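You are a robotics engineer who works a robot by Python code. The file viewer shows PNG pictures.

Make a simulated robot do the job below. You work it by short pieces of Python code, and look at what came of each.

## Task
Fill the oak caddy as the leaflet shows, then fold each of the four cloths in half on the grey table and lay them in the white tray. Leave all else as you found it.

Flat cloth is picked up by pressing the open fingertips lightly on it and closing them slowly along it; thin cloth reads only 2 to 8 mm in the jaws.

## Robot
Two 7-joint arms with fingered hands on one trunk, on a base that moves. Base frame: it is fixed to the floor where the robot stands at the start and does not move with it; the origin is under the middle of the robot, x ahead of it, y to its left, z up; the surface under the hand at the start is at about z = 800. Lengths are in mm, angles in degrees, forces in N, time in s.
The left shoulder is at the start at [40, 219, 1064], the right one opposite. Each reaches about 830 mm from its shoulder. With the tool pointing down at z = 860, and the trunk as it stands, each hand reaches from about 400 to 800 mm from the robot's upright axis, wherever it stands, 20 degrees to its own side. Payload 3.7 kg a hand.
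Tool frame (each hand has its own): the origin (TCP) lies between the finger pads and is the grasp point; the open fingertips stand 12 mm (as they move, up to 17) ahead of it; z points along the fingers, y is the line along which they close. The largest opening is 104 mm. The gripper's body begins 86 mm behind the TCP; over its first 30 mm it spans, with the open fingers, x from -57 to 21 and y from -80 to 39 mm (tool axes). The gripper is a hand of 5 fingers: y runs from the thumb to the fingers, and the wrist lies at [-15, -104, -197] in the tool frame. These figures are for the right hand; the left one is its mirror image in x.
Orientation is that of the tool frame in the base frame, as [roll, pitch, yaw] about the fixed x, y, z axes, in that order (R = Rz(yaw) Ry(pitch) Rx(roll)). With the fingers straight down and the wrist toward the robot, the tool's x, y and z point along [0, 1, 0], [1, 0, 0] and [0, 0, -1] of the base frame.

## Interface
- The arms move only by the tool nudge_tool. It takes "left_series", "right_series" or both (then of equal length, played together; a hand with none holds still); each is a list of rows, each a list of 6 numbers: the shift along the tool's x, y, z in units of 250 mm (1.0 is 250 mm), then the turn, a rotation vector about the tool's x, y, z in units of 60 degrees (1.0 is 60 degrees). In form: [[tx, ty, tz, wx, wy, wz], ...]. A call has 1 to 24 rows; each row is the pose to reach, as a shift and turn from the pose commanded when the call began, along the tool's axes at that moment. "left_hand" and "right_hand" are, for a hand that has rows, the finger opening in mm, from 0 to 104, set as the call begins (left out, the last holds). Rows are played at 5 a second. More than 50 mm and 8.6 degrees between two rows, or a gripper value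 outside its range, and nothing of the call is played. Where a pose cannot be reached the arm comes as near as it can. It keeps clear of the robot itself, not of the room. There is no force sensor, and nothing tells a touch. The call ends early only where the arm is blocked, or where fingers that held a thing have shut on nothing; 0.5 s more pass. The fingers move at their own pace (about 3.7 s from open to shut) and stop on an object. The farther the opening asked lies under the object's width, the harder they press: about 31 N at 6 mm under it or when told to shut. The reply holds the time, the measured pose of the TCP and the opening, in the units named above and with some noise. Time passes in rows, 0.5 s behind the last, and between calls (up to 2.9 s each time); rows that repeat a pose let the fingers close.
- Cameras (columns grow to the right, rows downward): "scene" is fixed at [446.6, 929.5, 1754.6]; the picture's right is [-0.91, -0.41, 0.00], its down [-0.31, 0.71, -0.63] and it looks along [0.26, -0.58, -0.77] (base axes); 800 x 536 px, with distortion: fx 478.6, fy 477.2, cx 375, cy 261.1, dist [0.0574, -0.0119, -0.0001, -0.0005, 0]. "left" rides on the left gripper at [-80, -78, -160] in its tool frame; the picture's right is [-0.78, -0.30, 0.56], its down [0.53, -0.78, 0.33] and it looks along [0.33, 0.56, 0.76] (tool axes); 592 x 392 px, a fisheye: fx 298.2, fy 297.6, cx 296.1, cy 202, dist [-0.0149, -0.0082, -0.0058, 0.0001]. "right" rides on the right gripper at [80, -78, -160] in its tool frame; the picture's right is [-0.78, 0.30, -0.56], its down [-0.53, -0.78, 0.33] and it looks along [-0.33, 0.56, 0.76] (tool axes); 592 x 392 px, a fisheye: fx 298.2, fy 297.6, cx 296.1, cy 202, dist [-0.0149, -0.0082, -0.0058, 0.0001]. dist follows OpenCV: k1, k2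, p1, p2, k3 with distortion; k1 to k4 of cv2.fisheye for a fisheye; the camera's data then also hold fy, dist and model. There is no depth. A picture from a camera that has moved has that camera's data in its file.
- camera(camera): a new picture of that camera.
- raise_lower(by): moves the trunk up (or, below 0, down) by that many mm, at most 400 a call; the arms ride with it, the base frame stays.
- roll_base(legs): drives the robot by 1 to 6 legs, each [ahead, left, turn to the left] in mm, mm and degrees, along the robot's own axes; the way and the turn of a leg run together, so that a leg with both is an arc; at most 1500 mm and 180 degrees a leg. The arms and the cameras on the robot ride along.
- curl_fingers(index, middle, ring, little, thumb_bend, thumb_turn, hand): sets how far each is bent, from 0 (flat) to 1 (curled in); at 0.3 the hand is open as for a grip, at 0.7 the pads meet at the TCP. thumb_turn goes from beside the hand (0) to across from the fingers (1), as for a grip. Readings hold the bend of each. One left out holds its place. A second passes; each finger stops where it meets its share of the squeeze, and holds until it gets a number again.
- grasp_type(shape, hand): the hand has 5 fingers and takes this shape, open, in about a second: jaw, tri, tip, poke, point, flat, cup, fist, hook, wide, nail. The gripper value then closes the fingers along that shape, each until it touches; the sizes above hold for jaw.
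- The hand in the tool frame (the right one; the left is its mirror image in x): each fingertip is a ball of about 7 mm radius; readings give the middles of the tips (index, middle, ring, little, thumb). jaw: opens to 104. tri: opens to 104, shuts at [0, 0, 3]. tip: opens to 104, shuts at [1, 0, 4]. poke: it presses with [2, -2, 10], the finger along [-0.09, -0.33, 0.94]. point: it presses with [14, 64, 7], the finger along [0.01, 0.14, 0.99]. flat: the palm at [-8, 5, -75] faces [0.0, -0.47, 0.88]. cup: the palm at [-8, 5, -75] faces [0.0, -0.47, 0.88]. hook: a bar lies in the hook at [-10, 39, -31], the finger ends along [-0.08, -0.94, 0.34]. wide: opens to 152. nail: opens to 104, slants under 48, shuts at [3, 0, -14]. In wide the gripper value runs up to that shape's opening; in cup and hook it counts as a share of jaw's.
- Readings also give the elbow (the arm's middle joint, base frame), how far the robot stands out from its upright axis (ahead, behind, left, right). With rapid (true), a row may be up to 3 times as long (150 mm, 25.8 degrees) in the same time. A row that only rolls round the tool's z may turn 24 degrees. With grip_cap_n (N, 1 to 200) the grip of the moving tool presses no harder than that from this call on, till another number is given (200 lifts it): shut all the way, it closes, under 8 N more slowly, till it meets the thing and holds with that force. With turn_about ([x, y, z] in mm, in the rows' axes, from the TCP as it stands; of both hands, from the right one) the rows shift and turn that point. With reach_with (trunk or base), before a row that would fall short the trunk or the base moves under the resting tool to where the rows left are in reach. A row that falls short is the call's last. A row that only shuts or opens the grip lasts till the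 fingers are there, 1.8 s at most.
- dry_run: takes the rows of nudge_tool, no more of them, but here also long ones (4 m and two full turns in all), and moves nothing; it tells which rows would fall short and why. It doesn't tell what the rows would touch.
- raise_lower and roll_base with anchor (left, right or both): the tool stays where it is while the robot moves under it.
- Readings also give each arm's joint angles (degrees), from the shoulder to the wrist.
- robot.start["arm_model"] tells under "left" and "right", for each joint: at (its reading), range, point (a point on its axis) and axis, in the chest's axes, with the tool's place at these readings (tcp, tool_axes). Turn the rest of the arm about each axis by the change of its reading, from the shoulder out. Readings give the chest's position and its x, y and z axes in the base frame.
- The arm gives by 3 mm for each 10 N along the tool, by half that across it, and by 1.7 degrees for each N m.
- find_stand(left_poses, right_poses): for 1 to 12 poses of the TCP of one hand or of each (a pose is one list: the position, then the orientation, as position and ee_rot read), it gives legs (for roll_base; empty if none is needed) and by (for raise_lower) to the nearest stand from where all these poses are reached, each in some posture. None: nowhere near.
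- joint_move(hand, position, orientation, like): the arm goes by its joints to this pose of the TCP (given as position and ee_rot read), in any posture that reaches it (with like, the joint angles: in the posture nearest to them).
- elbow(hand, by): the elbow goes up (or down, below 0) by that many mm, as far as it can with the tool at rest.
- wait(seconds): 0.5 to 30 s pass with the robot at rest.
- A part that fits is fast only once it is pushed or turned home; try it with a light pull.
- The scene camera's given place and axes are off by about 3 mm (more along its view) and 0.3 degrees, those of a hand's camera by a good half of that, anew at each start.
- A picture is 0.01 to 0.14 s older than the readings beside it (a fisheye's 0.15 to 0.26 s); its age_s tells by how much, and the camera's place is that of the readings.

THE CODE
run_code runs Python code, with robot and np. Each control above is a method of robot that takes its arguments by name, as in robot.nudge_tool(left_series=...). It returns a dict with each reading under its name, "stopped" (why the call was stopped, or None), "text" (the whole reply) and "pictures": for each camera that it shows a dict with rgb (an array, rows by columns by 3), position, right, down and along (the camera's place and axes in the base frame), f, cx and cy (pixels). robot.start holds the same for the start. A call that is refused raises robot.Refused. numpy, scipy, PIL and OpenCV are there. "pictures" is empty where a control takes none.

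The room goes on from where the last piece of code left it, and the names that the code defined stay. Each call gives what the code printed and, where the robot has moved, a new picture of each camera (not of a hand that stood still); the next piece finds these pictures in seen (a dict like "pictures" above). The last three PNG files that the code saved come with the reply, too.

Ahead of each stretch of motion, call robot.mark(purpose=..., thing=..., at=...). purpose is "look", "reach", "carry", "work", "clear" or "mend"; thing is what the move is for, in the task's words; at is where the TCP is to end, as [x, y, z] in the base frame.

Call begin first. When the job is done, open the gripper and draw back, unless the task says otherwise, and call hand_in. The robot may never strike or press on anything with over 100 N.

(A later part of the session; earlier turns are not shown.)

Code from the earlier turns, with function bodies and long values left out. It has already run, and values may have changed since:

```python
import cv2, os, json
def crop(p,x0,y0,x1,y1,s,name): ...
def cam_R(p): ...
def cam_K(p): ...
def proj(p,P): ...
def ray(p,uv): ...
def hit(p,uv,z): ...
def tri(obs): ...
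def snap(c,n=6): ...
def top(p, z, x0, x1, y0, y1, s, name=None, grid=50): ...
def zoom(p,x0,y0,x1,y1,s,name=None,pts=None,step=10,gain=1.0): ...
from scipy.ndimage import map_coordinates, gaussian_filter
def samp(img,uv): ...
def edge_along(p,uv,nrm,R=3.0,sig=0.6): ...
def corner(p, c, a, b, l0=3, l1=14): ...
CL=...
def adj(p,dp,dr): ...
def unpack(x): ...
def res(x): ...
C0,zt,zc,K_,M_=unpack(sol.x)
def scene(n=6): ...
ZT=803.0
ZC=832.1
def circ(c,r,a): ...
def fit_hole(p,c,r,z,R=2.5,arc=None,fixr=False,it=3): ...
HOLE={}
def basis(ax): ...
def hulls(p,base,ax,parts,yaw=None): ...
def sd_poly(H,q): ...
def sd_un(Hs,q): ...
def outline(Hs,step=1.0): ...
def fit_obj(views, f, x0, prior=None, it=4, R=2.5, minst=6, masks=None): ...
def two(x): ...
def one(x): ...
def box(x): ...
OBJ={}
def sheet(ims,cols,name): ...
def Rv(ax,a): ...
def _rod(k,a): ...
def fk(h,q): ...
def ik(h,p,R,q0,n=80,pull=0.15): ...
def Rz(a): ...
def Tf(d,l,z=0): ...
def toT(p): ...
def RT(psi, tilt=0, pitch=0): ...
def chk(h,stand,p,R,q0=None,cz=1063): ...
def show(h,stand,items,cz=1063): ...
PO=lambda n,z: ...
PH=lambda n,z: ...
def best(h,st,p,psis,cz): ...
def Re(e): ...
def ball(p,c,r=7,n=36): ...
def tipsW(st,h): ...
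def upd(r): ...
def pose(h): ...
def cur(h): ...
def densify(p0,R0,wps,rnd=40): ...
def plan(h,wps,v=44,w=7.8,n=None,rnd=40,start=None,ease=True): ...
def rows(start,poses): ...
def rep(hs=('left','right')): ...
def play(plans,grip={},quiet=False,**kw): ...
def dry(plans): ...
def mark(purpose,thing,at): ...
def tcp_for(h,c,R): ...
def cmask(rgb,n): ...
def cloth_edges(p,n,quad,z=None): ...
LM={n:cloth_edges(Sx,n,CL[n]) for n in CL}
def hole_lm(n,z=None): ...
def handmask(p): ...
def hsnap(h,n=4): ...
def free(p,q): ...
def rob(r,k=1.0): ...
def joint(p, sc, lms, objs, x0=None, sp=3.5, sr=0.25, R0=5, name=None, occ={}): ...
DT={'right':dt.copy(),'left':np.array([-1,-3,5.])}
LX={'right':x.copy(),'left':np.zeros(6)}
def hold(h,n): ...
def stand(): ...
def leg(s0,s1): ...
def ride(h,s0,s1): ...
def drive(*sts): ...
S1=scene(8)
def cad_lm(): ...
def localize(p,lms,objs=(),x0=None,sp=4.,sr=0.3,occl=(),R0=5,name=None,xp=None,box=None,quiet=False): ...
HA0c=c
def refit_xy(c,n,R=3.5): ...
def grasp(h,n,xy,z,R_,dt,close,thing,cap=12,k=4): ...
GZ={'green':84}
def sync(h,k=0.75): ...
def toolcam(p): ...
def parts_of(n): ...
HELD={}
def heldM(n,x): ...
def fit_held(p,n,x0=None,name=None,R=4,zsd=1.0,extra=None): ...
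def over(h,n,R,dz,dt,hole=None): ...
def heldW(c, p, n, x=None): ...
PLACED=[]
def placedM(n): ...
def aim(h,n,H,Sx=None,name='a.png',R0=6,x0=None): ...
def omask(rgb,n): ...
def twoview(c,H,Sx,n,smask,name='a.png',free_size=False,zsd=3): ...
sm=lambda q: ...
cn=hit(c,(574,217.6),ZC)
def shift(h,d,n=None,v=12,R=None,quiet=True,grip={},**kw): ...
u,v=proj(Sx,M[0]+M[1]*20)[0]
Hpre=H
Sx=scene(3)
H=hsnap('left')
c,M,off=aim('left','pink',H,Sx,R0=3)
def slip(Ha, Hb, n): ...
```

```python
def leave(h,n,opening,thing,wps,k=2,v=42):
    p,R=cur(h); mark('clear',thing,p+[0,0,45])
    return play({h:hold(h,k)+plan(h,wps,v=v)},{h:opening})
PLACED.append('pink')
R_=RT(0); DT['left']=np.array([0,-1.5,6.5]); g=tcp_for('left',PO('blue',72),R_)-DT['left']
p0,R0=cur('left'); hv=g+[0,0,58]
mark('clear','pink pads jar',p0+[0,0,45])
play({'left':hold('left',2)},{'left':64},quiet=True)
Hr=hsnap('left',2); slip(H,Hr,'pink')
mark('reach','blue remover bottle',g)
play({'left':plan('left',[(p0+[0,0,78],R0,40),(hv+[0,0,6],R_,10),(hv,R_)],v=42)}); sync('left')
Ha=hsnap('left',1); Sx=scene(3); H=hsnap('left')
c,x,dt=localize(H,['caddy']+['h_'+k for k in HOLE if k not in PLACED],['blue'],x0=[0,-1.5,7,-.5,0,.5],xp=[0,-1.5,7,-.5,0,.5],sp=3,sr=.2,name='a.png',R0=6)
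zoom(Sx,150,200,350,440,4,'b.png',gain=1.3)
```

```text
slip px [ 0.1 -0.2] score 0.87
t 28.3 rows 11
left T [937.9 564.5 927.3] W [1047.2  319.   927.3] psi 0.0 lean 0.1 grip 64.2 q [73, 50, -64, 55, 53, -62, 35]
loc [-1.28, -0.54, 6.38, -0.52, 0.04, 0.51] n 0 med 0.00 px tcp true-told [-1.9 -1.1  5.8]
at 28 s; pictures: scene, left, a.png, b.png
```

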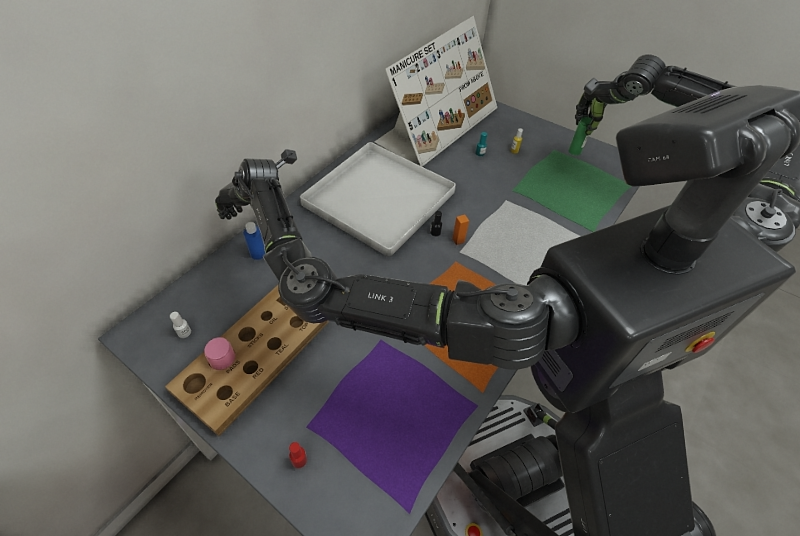

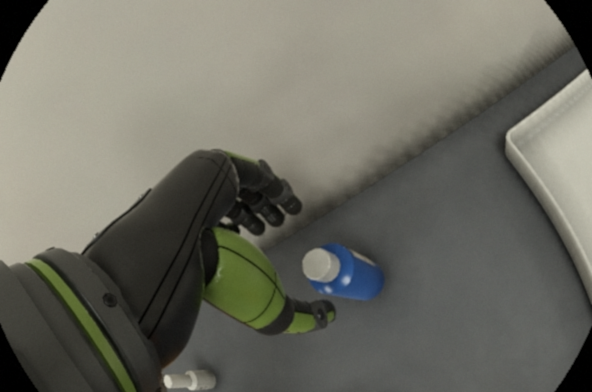

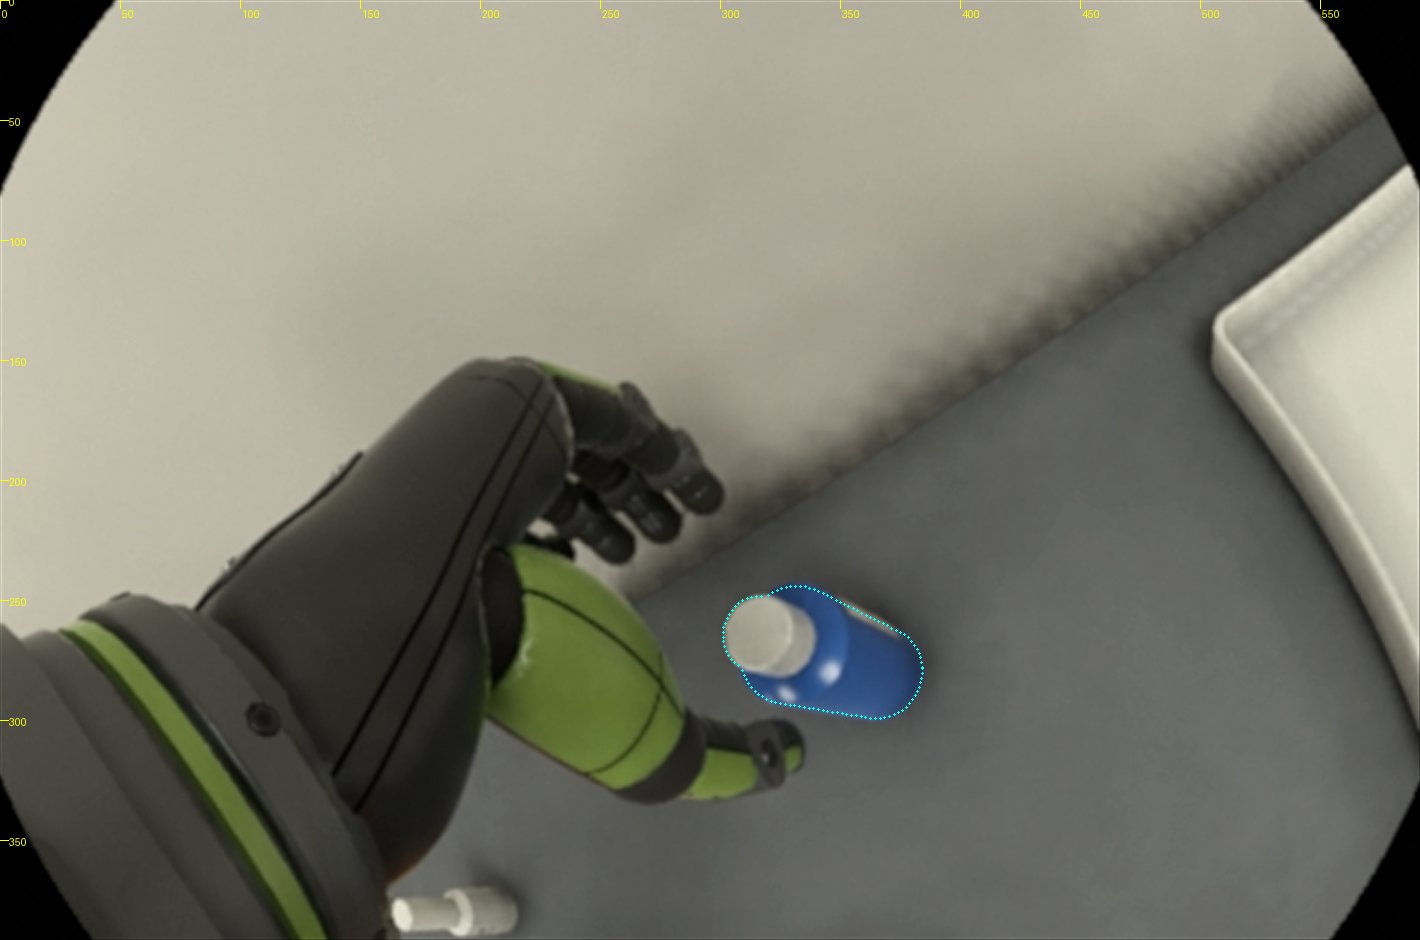

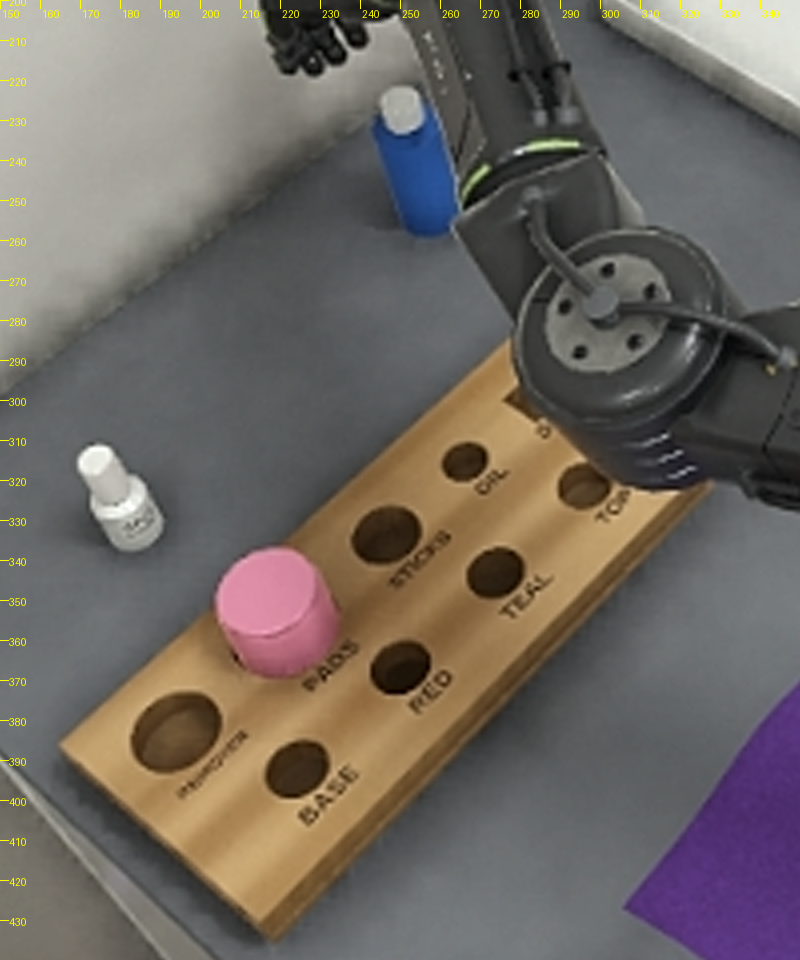

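```python
DEPTH=20
VXY={'left':np.array([3.5,2.0,0]),'right':np.array([-2.5,-1.0,0])}
def tcp_for(h,c,R): return np.array(c,float)-R@VXY[h]
xx,E,m=fit_obj([c,HA0c,S1],two,OBJ['blue'],masks=[lambda q:free(H,q),None,None]); print(xx,m); OBJ['blue']=xx
xy=refit_xy(c,'blue')
assert np.linalg.norm(xy-[1047.8,321.3])<3
grasp('left','blue',xy,70,R_,dt,28,'blue remover bottle')
Ha=hsnap('left',1); H=hsnap('left'); HELD['blue']=fit_held(H,'blue',x0=[3.5,2,70,0,0],name='a.png')
```

```text
[1048.4  321.3   20.2   83.5   11.5  105.1] 0.2526105163412711
blue xy [1048.4  321.4] was [1048.4  321.3] med 0.40 217
t 31.2 rows 4
left T [937.5 565.  867.3] W [1046.9  319.6  867.3] psi 0.0 lean 0.1 grip 36.0 q [68, 48, -66, 51, 53, -54, 37]
[[-6.1, 24.7, 3.7], [10.9, 24.5, 4.5], [27.1, 18.5, 0.0], [42.3, 20.4, -11.3], [0.7, -26.3, 1.3]]
held blue [2.87, -0.4, 63.39, -2.72, -1.32] at tcp [-0.5 -2. ] med 0.19 n 188
at 31 s; pictures: scene, left, a.png
```

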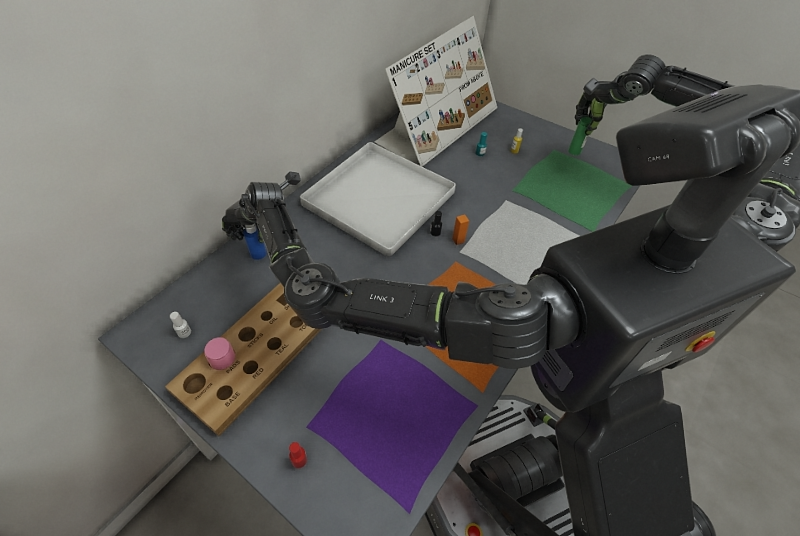

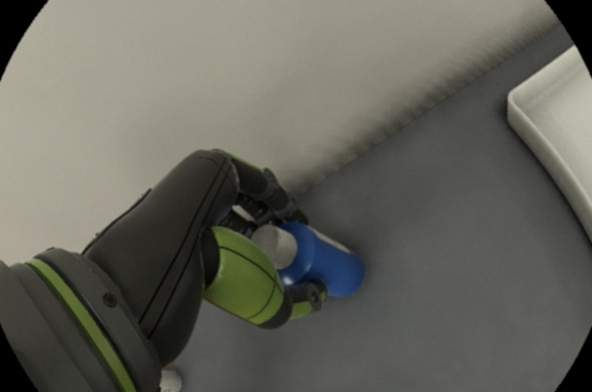

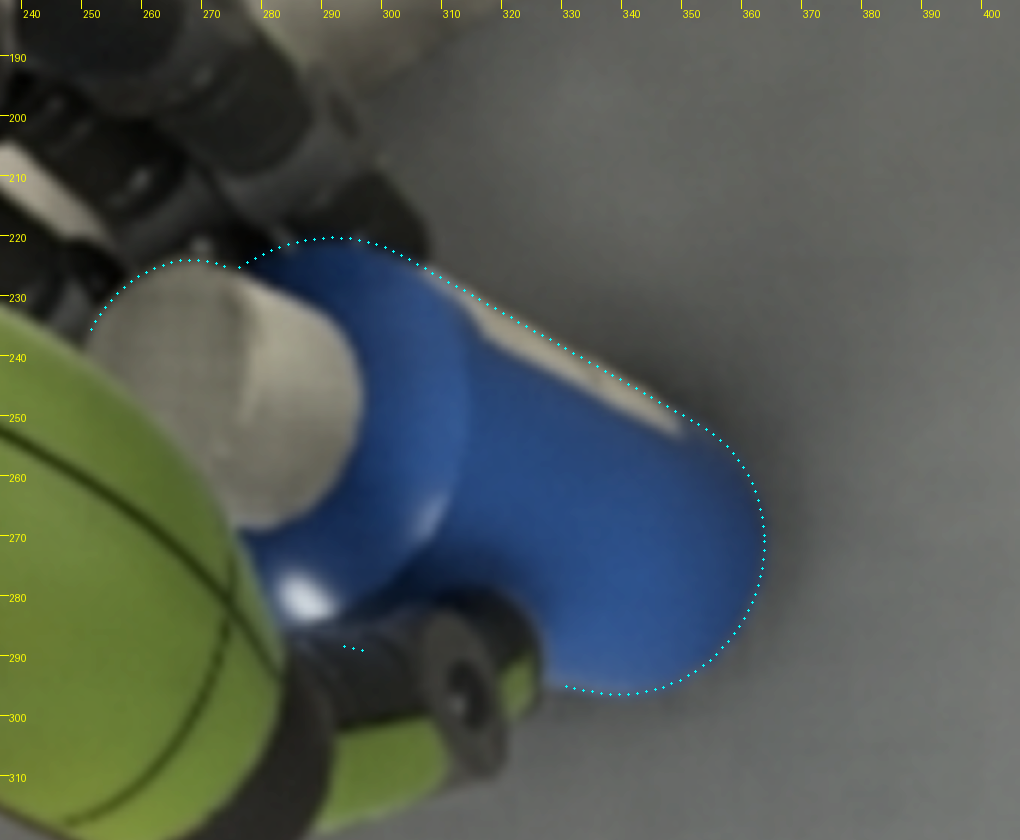

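```python
OBJ['blue'][2]=21.0
def fit_held(p,n,x0=None,name=None,R=4,zsd=0.7,tsd=1.5,extra=None,sizes=False):
    h=p['hand']; c=toolcam(p)
    if x0 is None: x0=HELD[n] if n in HELD else [*VXY[h][:2],GZ[n],0,0]
    x0=np.array(x0,float); k=len(x0)
    m=np.zeros_like(p['mask']); poly=np.array([(330,245),(305,270),(296,290),(300,330),(325,342),(380,305),(592,392),(592,150),(352,150),(355,225)],float)
    if h=='left': poly[:,0]=592-poly[:,0]
    cv2.fillPoly(m,[poly.astype(np.int32)],1)
    T=(p['tips']-p['tool'][0])@p['tool'][1]; a=T[4]; b=np.array([0,-42,-45.])
    for s in np.linspace(0,1,10): cv2.fillPoly(m,[ball(c,a+(b-a)*s+[0,-2*np.sin(np.pi*s),0],9.5+4*s).round().astype(np.int32)],1)
    c['mask']=m; p['tmask']=m
    def mk(q):
        o=free(c,q)
        if extra is not None: o&=extra(q)
        return o
    if sizes:
        s0=OBJ[n][3:6].copy(); x0=np.r_[x0,s0]
        def f(x):
            M=heldM(n,x[:k]); return M[0],M[1],[(0,x[k],OBJ[n][2]),(x[k],x[k+2],x[k+1])],None
    else: f=lambda x:heldM(n,x)
    pr=lambda x:np.r_[np.repeat((x[2]-GZ[n])/zsd/3,40),np.repeat(x[3:5]/tsd/3,40),(x[k:]-x0[k:])/2]
    x,E,med=fit_obj([c],f,x0,prior=pr,R=R,masks=[mk],it=5)
    b,ax,_,_=f(x); mid=b+ax*GZ[n]
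    print('held',n,np.round(x,2).tolist(),'at tcp',mid[:2],'med %.2f n %d'%(med,len(E[0])))
    if name:
        q,_=outline(hulls(c,*f(x)),1.5); q=q[mk(q)]; u,v=q.mean(0); zoom(p,u-85,v-70,u+85,v+70,6,name,pts=q,gain=1.3)
    if sizes: OBJ[n][3:6]=x[k:]
    return x[:k]
HELD['blue']=fit_held(H,'blue',x0=[3.5,2,70,0,0],name='b.png',sizes=True,tsd=.7)
sync('left'); R_=RT(35); p0,R0=cur('left'); hv=over('left','blue',R_,7,np.array([-0.5,-5.8,7.2]))
mark('carry','blue remover bottle',hv-[0,0,27])
# stay above the white bottle (top 877) and the pink jar (top 874)
pl=plan('left',[(p0+[0,0,105],R0,45),(hv+[0,0,66],R_,30),(hv,R_)],v=42)
for p,R in pl:
    b=p+R@HELD['blue'][:3]+[0,0,7]; print(toT(b).round(0),'white %.0f pink %.0f'%(np.linalg.norm(b[:2]-OBJ['white'][:2]),np.linalg.norm(b[:2]-HOLE['pink'][0])))
```

```text
held blue [5.27, 1.91, 70.0, -1.48, 0.23, 81.9, 11.6, 104.97] at tcp [3.5 2.2] med 0.12 n 185
[940. 570. 824.] white 265 pink 312
[940. 570. 865.] white 265 pink 312
[932. 584. 901.] white 250 pink 297
[914. 619. 909.] white 213 pink 257
[894. 656. 908.] white 176 pink 216
[875. 693. 908.] white 140 pink 175
[855. 729. 907.] white 110 pink 135
[836. 766. 907.] white 88 pink 95
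[816. 802. 906.] white 84 pink 59
[797. 839. 906.] white 98 pink 35
[777. 875. 905.] white 125 pink 49
[762. 904. 886.] white 151 pink 76
[761. 905. 851.] white 152 pink 77
[761. 905. 839.] white 152 pink 77
at 31 s; pictures: b.png
```

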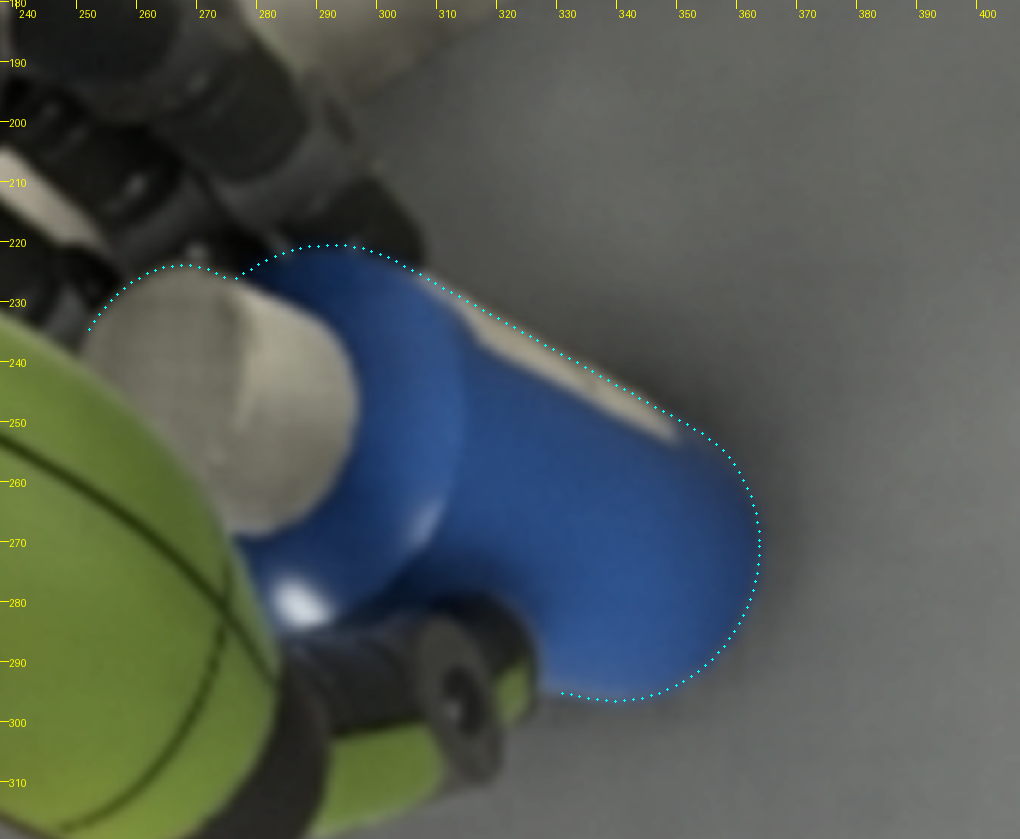

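```python
play({'left':pl})
LX['left']=np.array([0,-4.7,8.2,-.6,0,.5])
Ha=hsnap('left',1); Sx=scene(4); H=hsnap('left')
HELD['blue']=fit_held(H,'blue')
c,M,off=aim('left','blue',H,Sx)
```

```text
t 34.5 rows 14
left T [762.2 900.3 901.5] W [958.6 687.5 901.5] psi 35.1 lean 0.1 grip 36.0 q [56, 102, -77, 88, 61, -50, 68]
held blue [3.9, -0.62, 69.89, -0.83, 1.61] at tcp [2.9 1.3] med 0.11 n 193
loc [0.58, -5.66, 8.82, -0.53, -0.01, 0.44] n 207 med 0.11 px tcp true-told [-0.2 -6.8  7.9]
bottom off hole [-1.67, -3.61] height over top 6.8 axis deg [1.9 0.5] yaw None
at 34 s; pictures: scene, left, a.png
```

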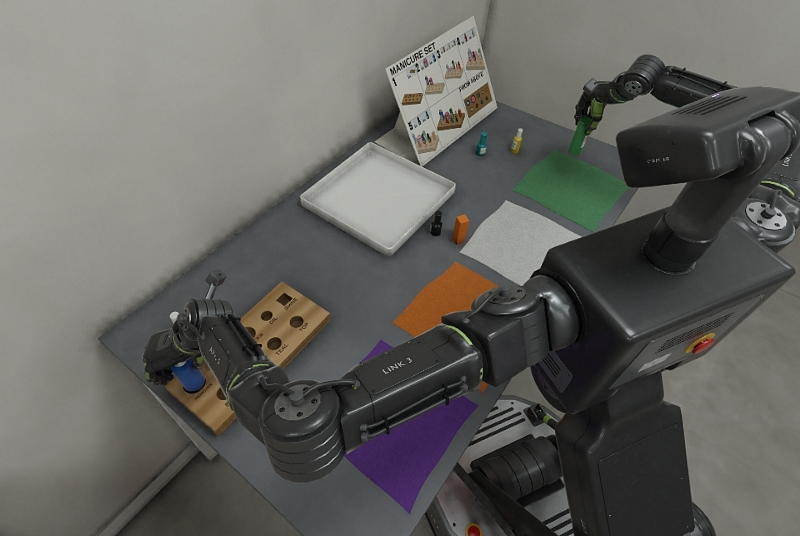

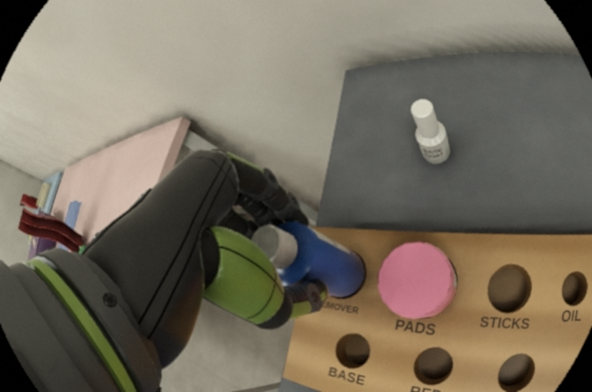

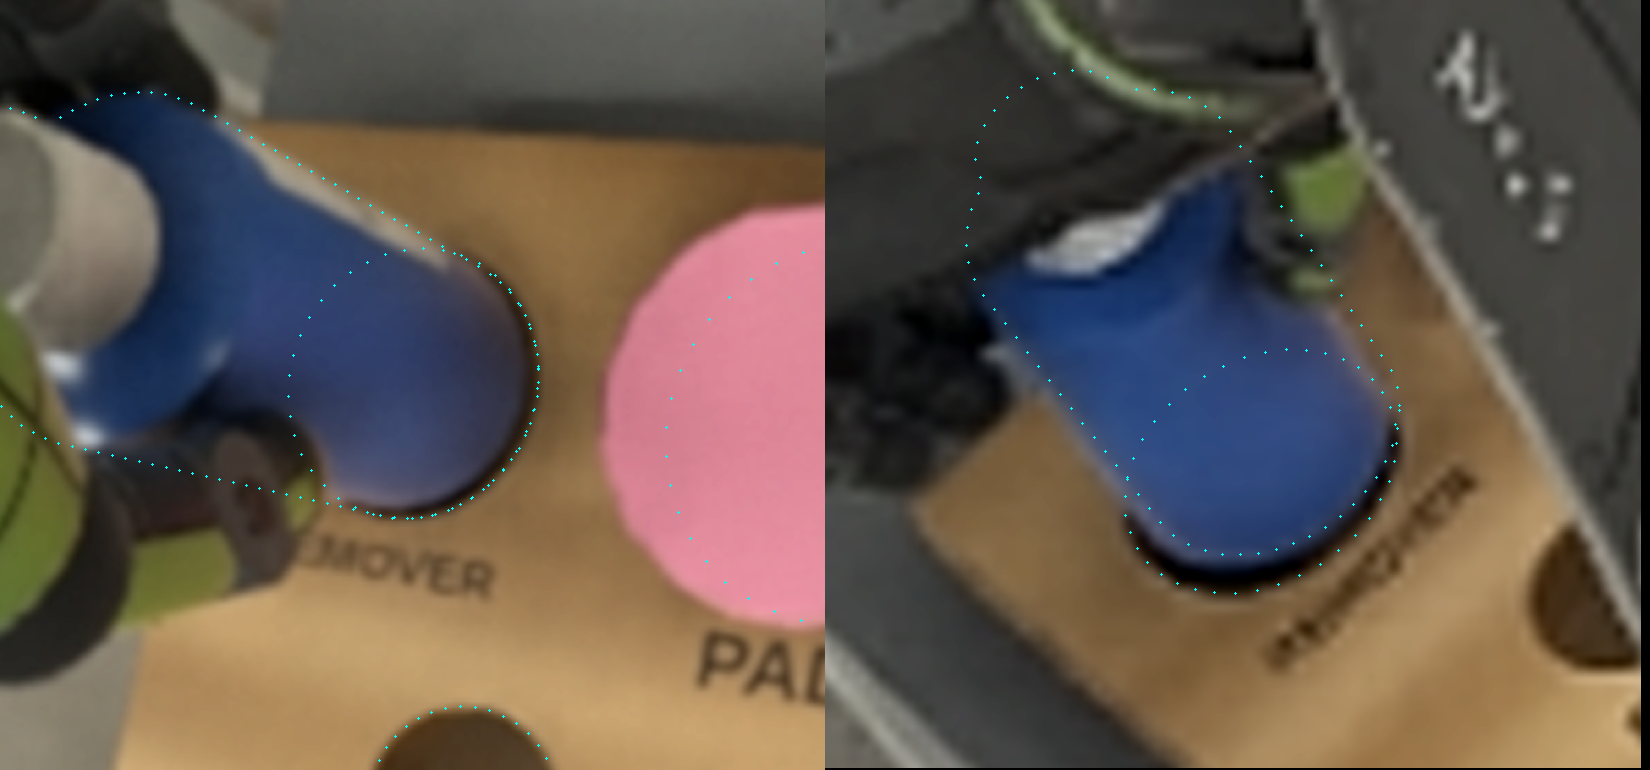

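```python
HELD['blue']=np.array([5.27,1.91,70.0,-1.48,0.23])
c,M,off=aim('left','blue',H,Sx,R0=3)
def edge_first(p,uv,nrm,R=3.0,sig=0.5):
    img=gaussian_filter(p['rgb'].astype(float),(sig,sig,0))
    t=np.arange(-R-0.5,R+0.51,0.125)
    pr=samp(img,uv[:,None,:]+t[None,:,None]*nrm[:,None,:])
    g=np.linalg.norm(pr[:,8:]-pr[:,:-8],axis=2); tt=t[4:-4]; out=[];st=[]
    for gi in g:
        pk=[k for k in range(1,len(gi)-1) if gi[k]>=gi[max(0,k-4):k+5].max() and gi[k]>max(7,.25*gi.max())]
        if not pk: out.append(0); st.append(0); continue
        k=min(pk,key=lambda k:abs(tt[k]+0.6)); w=np.clip(gi-0.7*gi[k],0,None)*(abs(tt-tt[k])<0.9)
        out.append((w*tt).sum()/(w.sum()+1e-9)); st.append(gi[k])
    out=np.array(out); return uv+out[:,None]*nrm,np.array(st),out
_ea=edge_along
def twoview2(*a,**k):
    global edge_along
    edge_along=edge_first
    try: return twoview(*a,**k)
    finally: edge_along=_ea
x2,off2=twoview2(c,H,Sx,'blue',lambda q:(q[:,1]>373),name='b.png')
```

```text
loc [0.58, -5.66, 8.82, -0.53, -0.01, 0.44] n 207 med 0.11 px tcp true-told [-0.2 -6.8  7.9]
bottom off hole [0.19, -1.42] height over top 6.7 axis deg [ 0.8 -0.6] yaw None
two-view: off [-0.07, -1.0] height 7.1 rest [ 0.9 -1.2] n [185, 52] med 0.25 in tool [ 5.7  1.8 69.6]
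at 34 s; pictures: a.png, b.png
```

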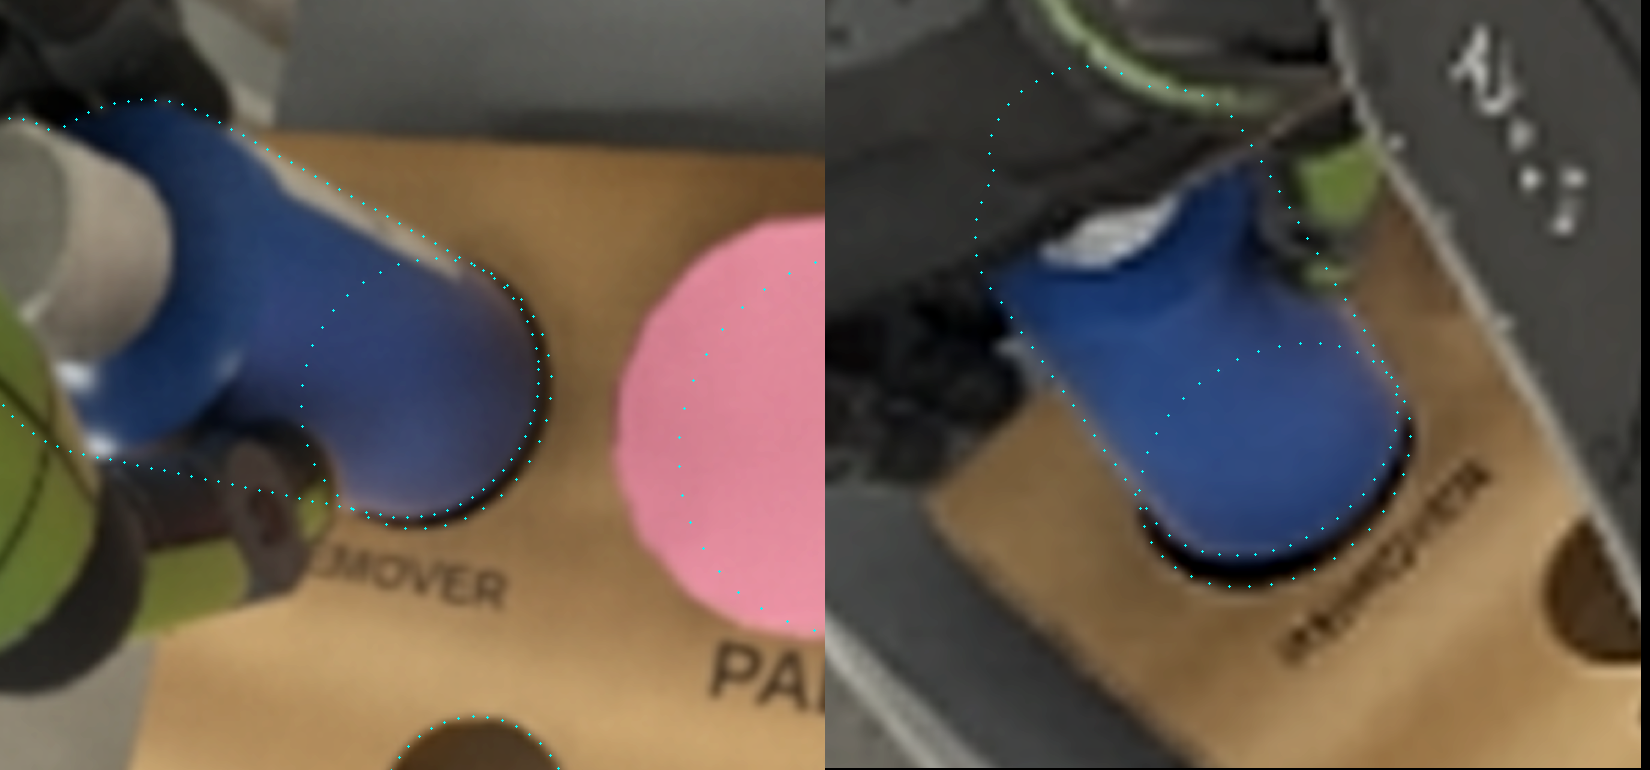

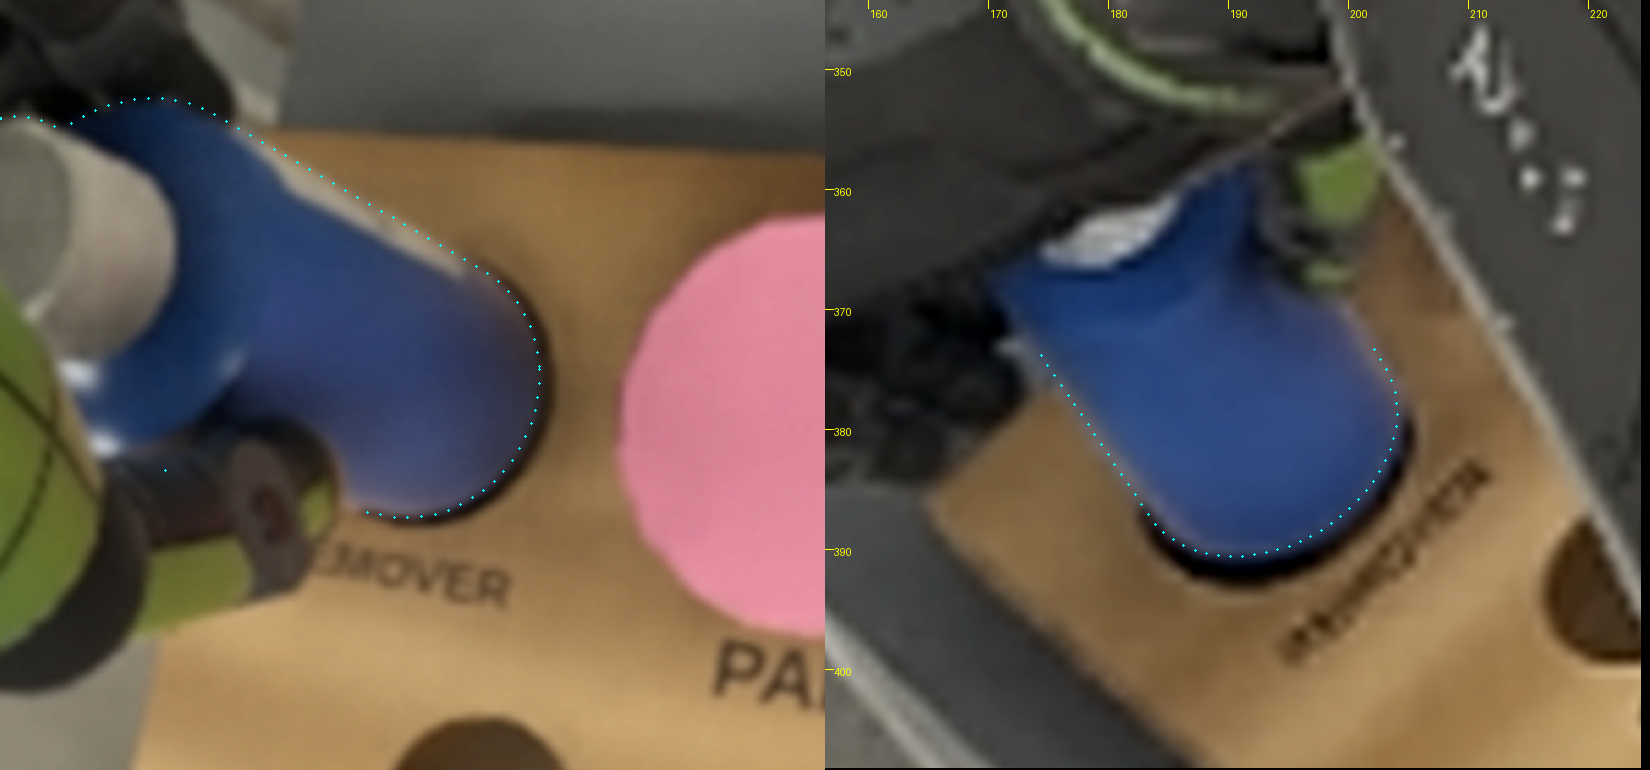

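```python
def insert(h,off,height,depth=None,R=None):
    depth=DEPTH if depth is None else depth
    p,R0=cur(h); R=R0 if R is None else R; q=p+np.r_[-np.array(off),0]
    zs=[-min(2,height*.3),-(height-2.5),-(height+1),-(height+7),-(height+depth-5),-(height+depth-1),-(height+depth)]
    return play({h:[(q+[0,0,z],R) for z in zs]})
Hpre=H
insert('left',[0.05,-1.35],7,19.7)
Ha=hsnap('left',1); Sx=scene(3); H=hsnap('left')
c,M,off=aim('left','blue',H,Sx,R0=3); slip(Hpre,H,'blue')
```

```text
t 36.2 rows 7
left T [762.1 901.4 876.4] W [958.7 688.6 876.4] psi 35.0 lean 0.1 grip 36.0 q [55, 100, -79, 86, 59, -47, 71]
loc [0.39, -5.72, 8.18, -0.59, 0.0, 0.45] n 172 med 0.13 px tcp true-told [-0.4 -7.   7.1]
bottom off hole [0.11, -0.34] height over top -18.9 axis deg [ 0.8 -0.6] yaw None
slip px [0.2 0.3] score 1.00
at 36 s; pictures: scene, left, a.png
```

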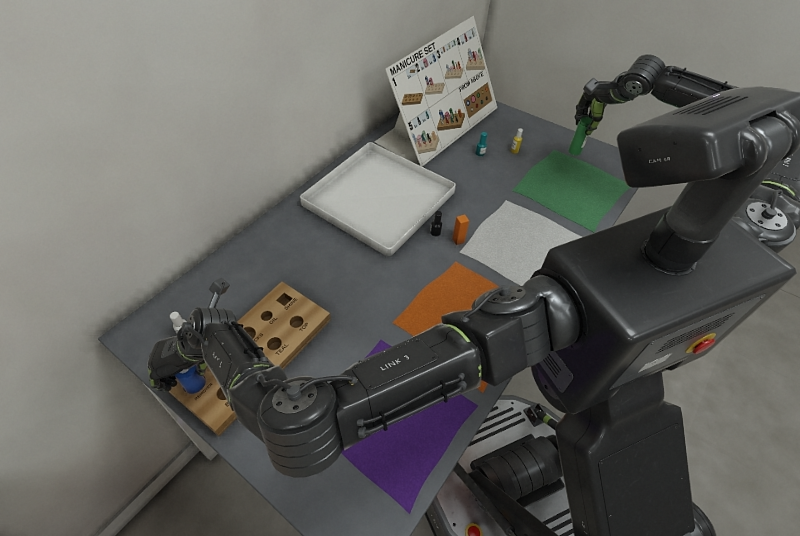

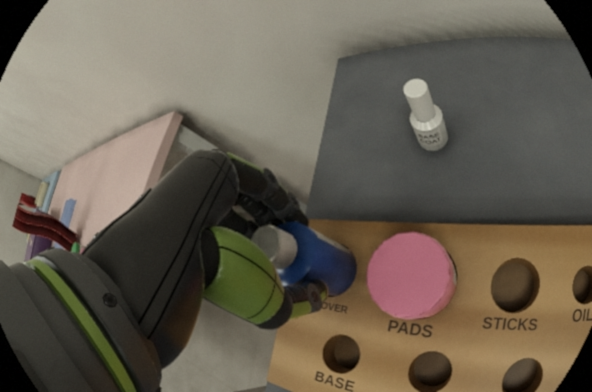

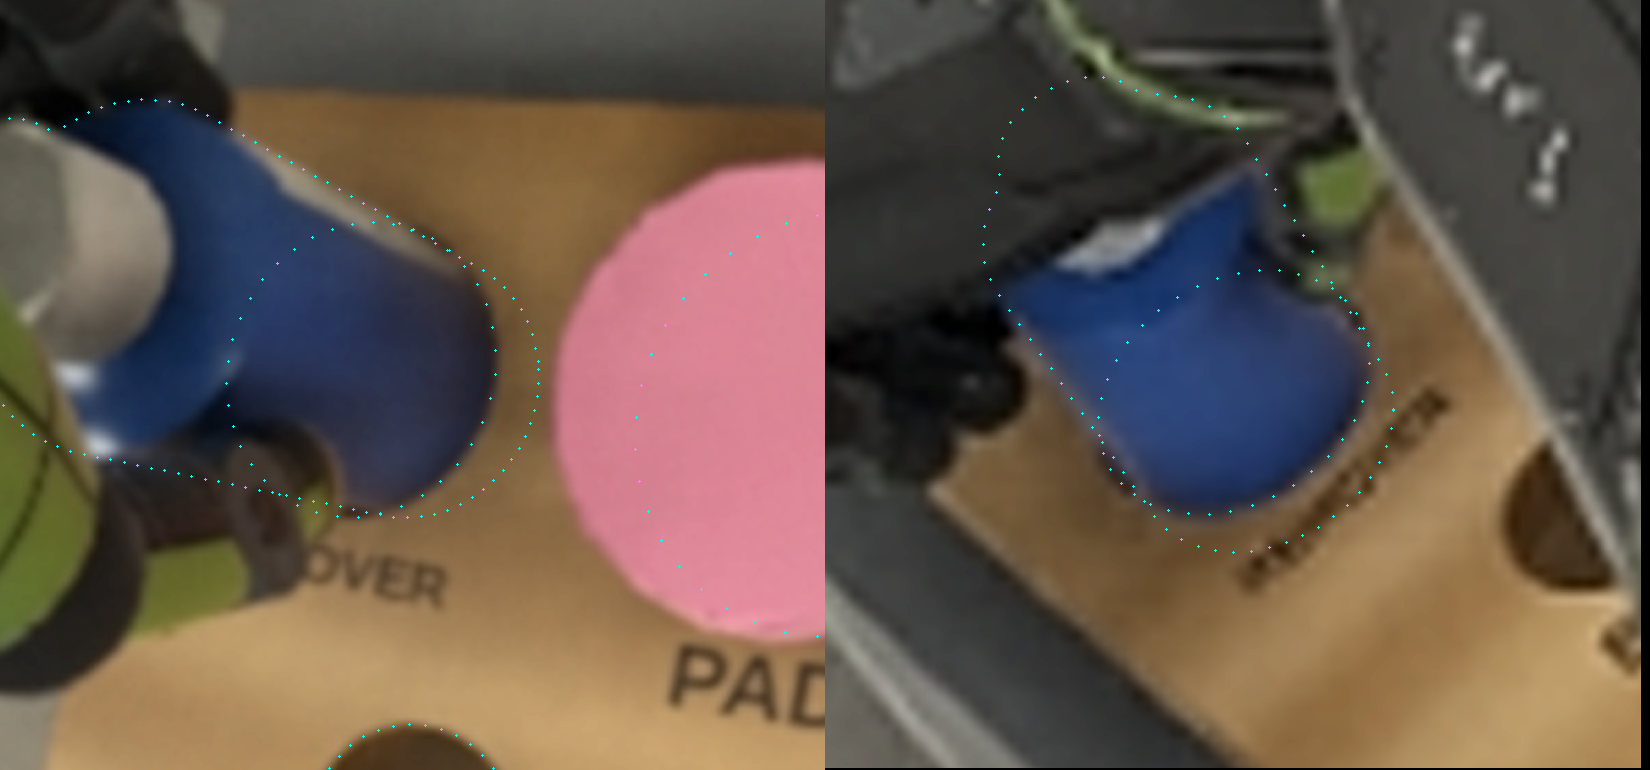

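```python
DEPTH=19; PLACED.append('blue')
R_=RT(-33); DT['left']=np.array([-1,2,5.5]); g=tcp_for('left',PO('orange',72),R_)-DT['left']
p0,R0=cur('left'); hv=g+[0,0,38]
mark('clear','blue remover bottle',p0+[0,0,60])
play({'left':hold('left',2)},{'left':54},quiet=True)
Hr=hsnap('left',2); slip(H,Hr,'blue')
mark('reach','orange shine block',g)
pl=plan('left',[(p0+[0,0,85],R0,30),(hv+[0,0,30],R_,25),(hv,R_)],v=46)
dry({'left':pl})
play({'left':pl}); sync('left')
Ha=hsnap('left',1); Sx=scene(3); H=hsnap('left')
OBJ['black'][2:]=[14.5,32.5,9,72.5]
c,x,dt=localize(H,['white','orange'],['orange','black'],x0=[-1,2,6,-.2,0,.4],xp=[-1,2,6,-.2,0,.4],sp=4,sr=.3,name='a.png',R0=6)
```

```text
slip px [-0.4  0.3] score 0.93
every row is in reach
left fingertips at the last pose, as now bent (base frame): [[606.0, 35.0, 904.0], [618.0, 47.0, 904.0], [631.0, 57.0, 907.0], [644.0, 66.0, 920.0], [563.0, 90.0, 905.0]]
t 42.8 rows 20
left T [553.9 205.6 908.5] W [587.3  64.5 908.5] psi -33.1 lean 0.1 grip 53.1 q [70, 20, -79, 108, 37, -91, 77]
loc [-1.45, 0.78, 8.21, -0.3, -0.03, 0.52] n 73 med 0.26 px tcp true-told [-1.4  1.   8.3]
at 43 s; pictures: scene, left, a.png
```

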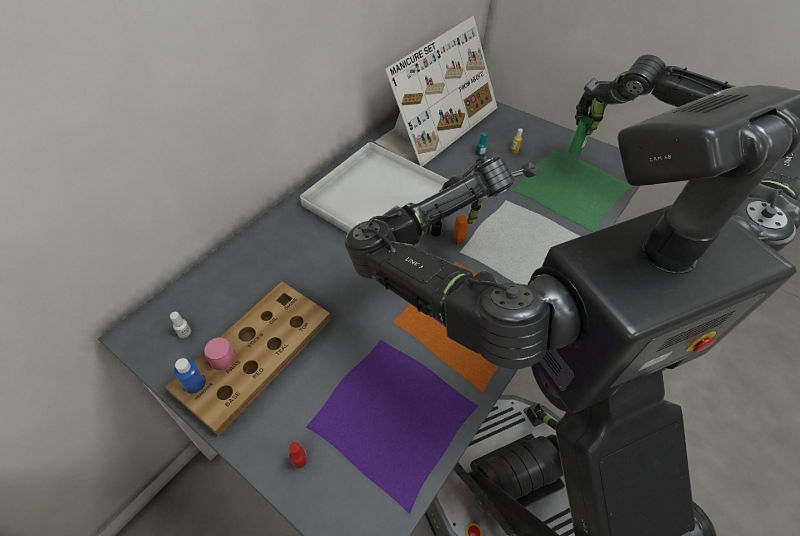

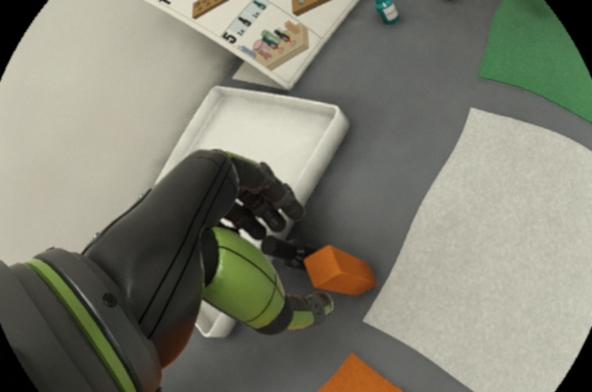

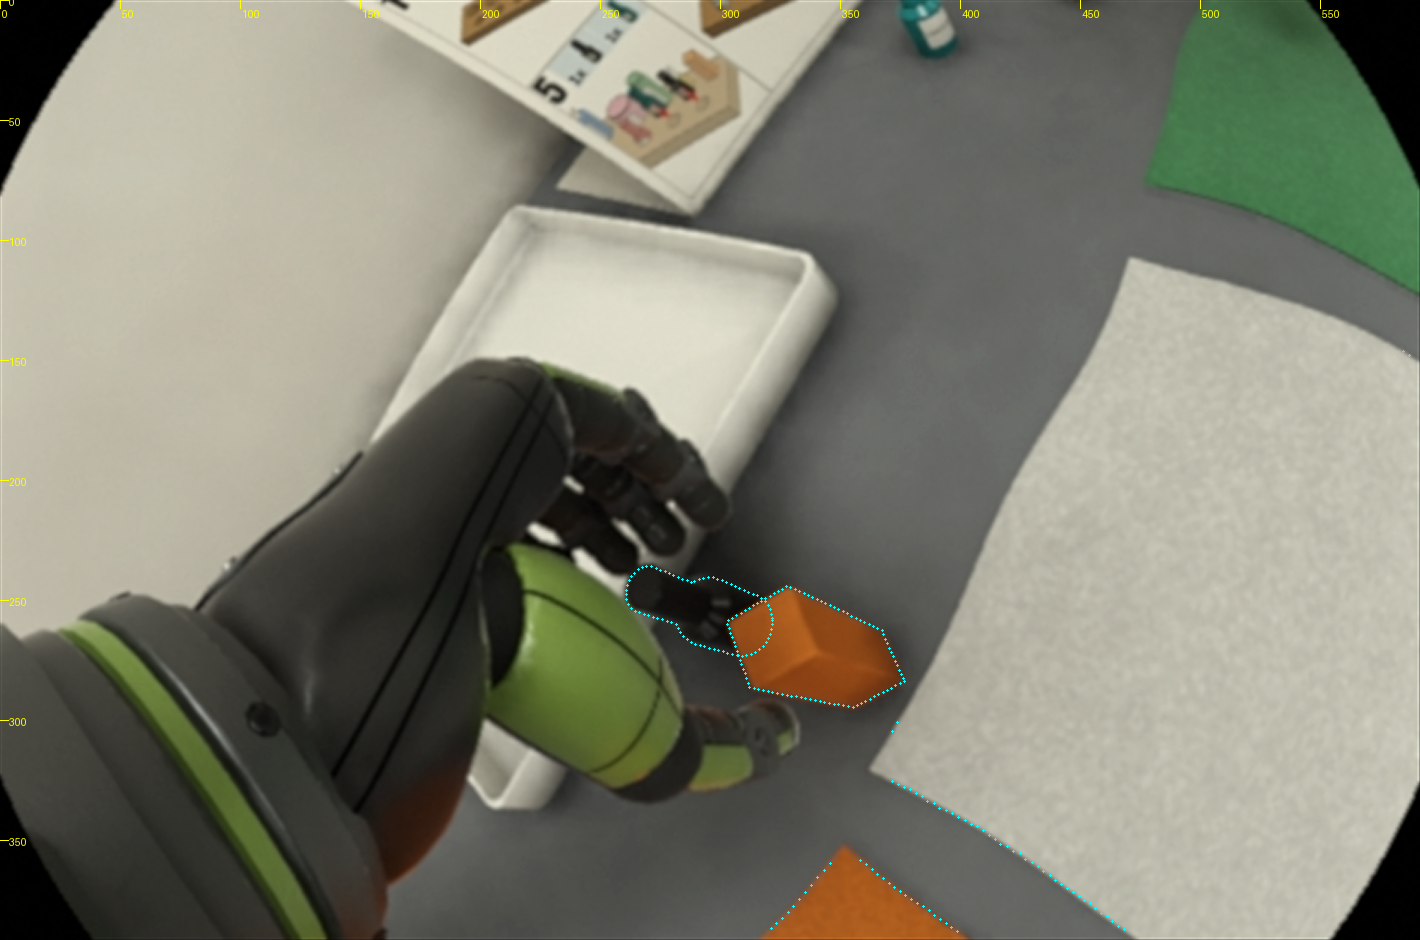

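```python
def cloth_edges(p,n,quad,z=None):
    z=ZT+0.5 if z is None else z
    m=cmask(p['rgb'],n).astype(np.uint8); Q=np.array([[x,y,z] for x,y in quad]); c=Q.mean(0)
    big=np.zeros_like(m); cv2.fillPoly(big,[proj(p,c+(Q-c)*1.15).round().astype(np.int32)],1); m&=big
    cs=max(cv2.findContours(m,cv2.RETR_EXTERNAL,cv2.CHAIN_APPROX_NONE)[0],key=len)[:,0,:].astype(float)
    from scipy.ndimage import gaussian_filter1d as g1
    sm=g1(cs,2,axis=0,mode='wrap'); t=np.roll(sm,-2,0)-np.roll(sm,2,0); t/=np.linalg.norm(t,axis=1)[:,None]+1e-9; nn=np.c_[t[:,1],-t[:,0]]
    nn*=np.sign(((sm-sm.mean(0))*nn).sum())
    e,st,o=edge_along(p,sm,nn,R=2)
    W=hit(p,e,z); out=samp(p['rgb'].astype(float),e+3*nn); ins=samp(np.repeat(m[...,None],3,2).astype(float),e-3*nn)[:,0]
    ok=(np.ptp(out,axis=1)<18)&(out.mean(1)>45)&(out.mean(1)<125)&(out[:,2]>=out[:,0]-1)&(abs(sd_poly(Q[:,:2],W[:,:2]))<12)&(np.min(np.linalg.norm(W[:,None]-Q[None],axis=2),1)>12)
    Tn=hit(p,e+t*.1,z)-W; Tn/=np.linalg.norm(Tn,axis=1)[:,None]
    return W[ok],Tn[ok]
for n in CL: LM[n]=cloth_edges(S1,n,CL[n]); print(n,len(LM[n][0]))
c,x,dt=localize(H,['white','orange','green'],['orange'],x0=x,xp=[-1,2,6,-.2,0,.4],sp=4,sr=.3,name='a.png',R0=3)
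xx,E,m=fit_obj([c,C0['left'],C0['right'],S1],box,OBJ['orange'],masks=[lambda q:free(H,q),None,None,None]); print(OBJ['orange'],xx,m)
xx1,E,m=fit_obj([c],box,OBJ['orange'],masks=[lambda q:free(H,q)]); print(xx1,m)
```

```text
purple 361
orange 292
white 177
green 44
loc [-1.25, 0.77, 7.98, -0.29, -0.0, 0.47] n 72 med 0.28 px tcp true-told [-1.2  0.9  8. ]
[589.4  66.7  12.   82.9  42.9] [589.4  66.7  12.   82.9  44.2] 0.1509410730164268
[589.2  66.6  11.9  83.   44.6] 0.12043292441360742
at 43 s; pictures: a.png
```

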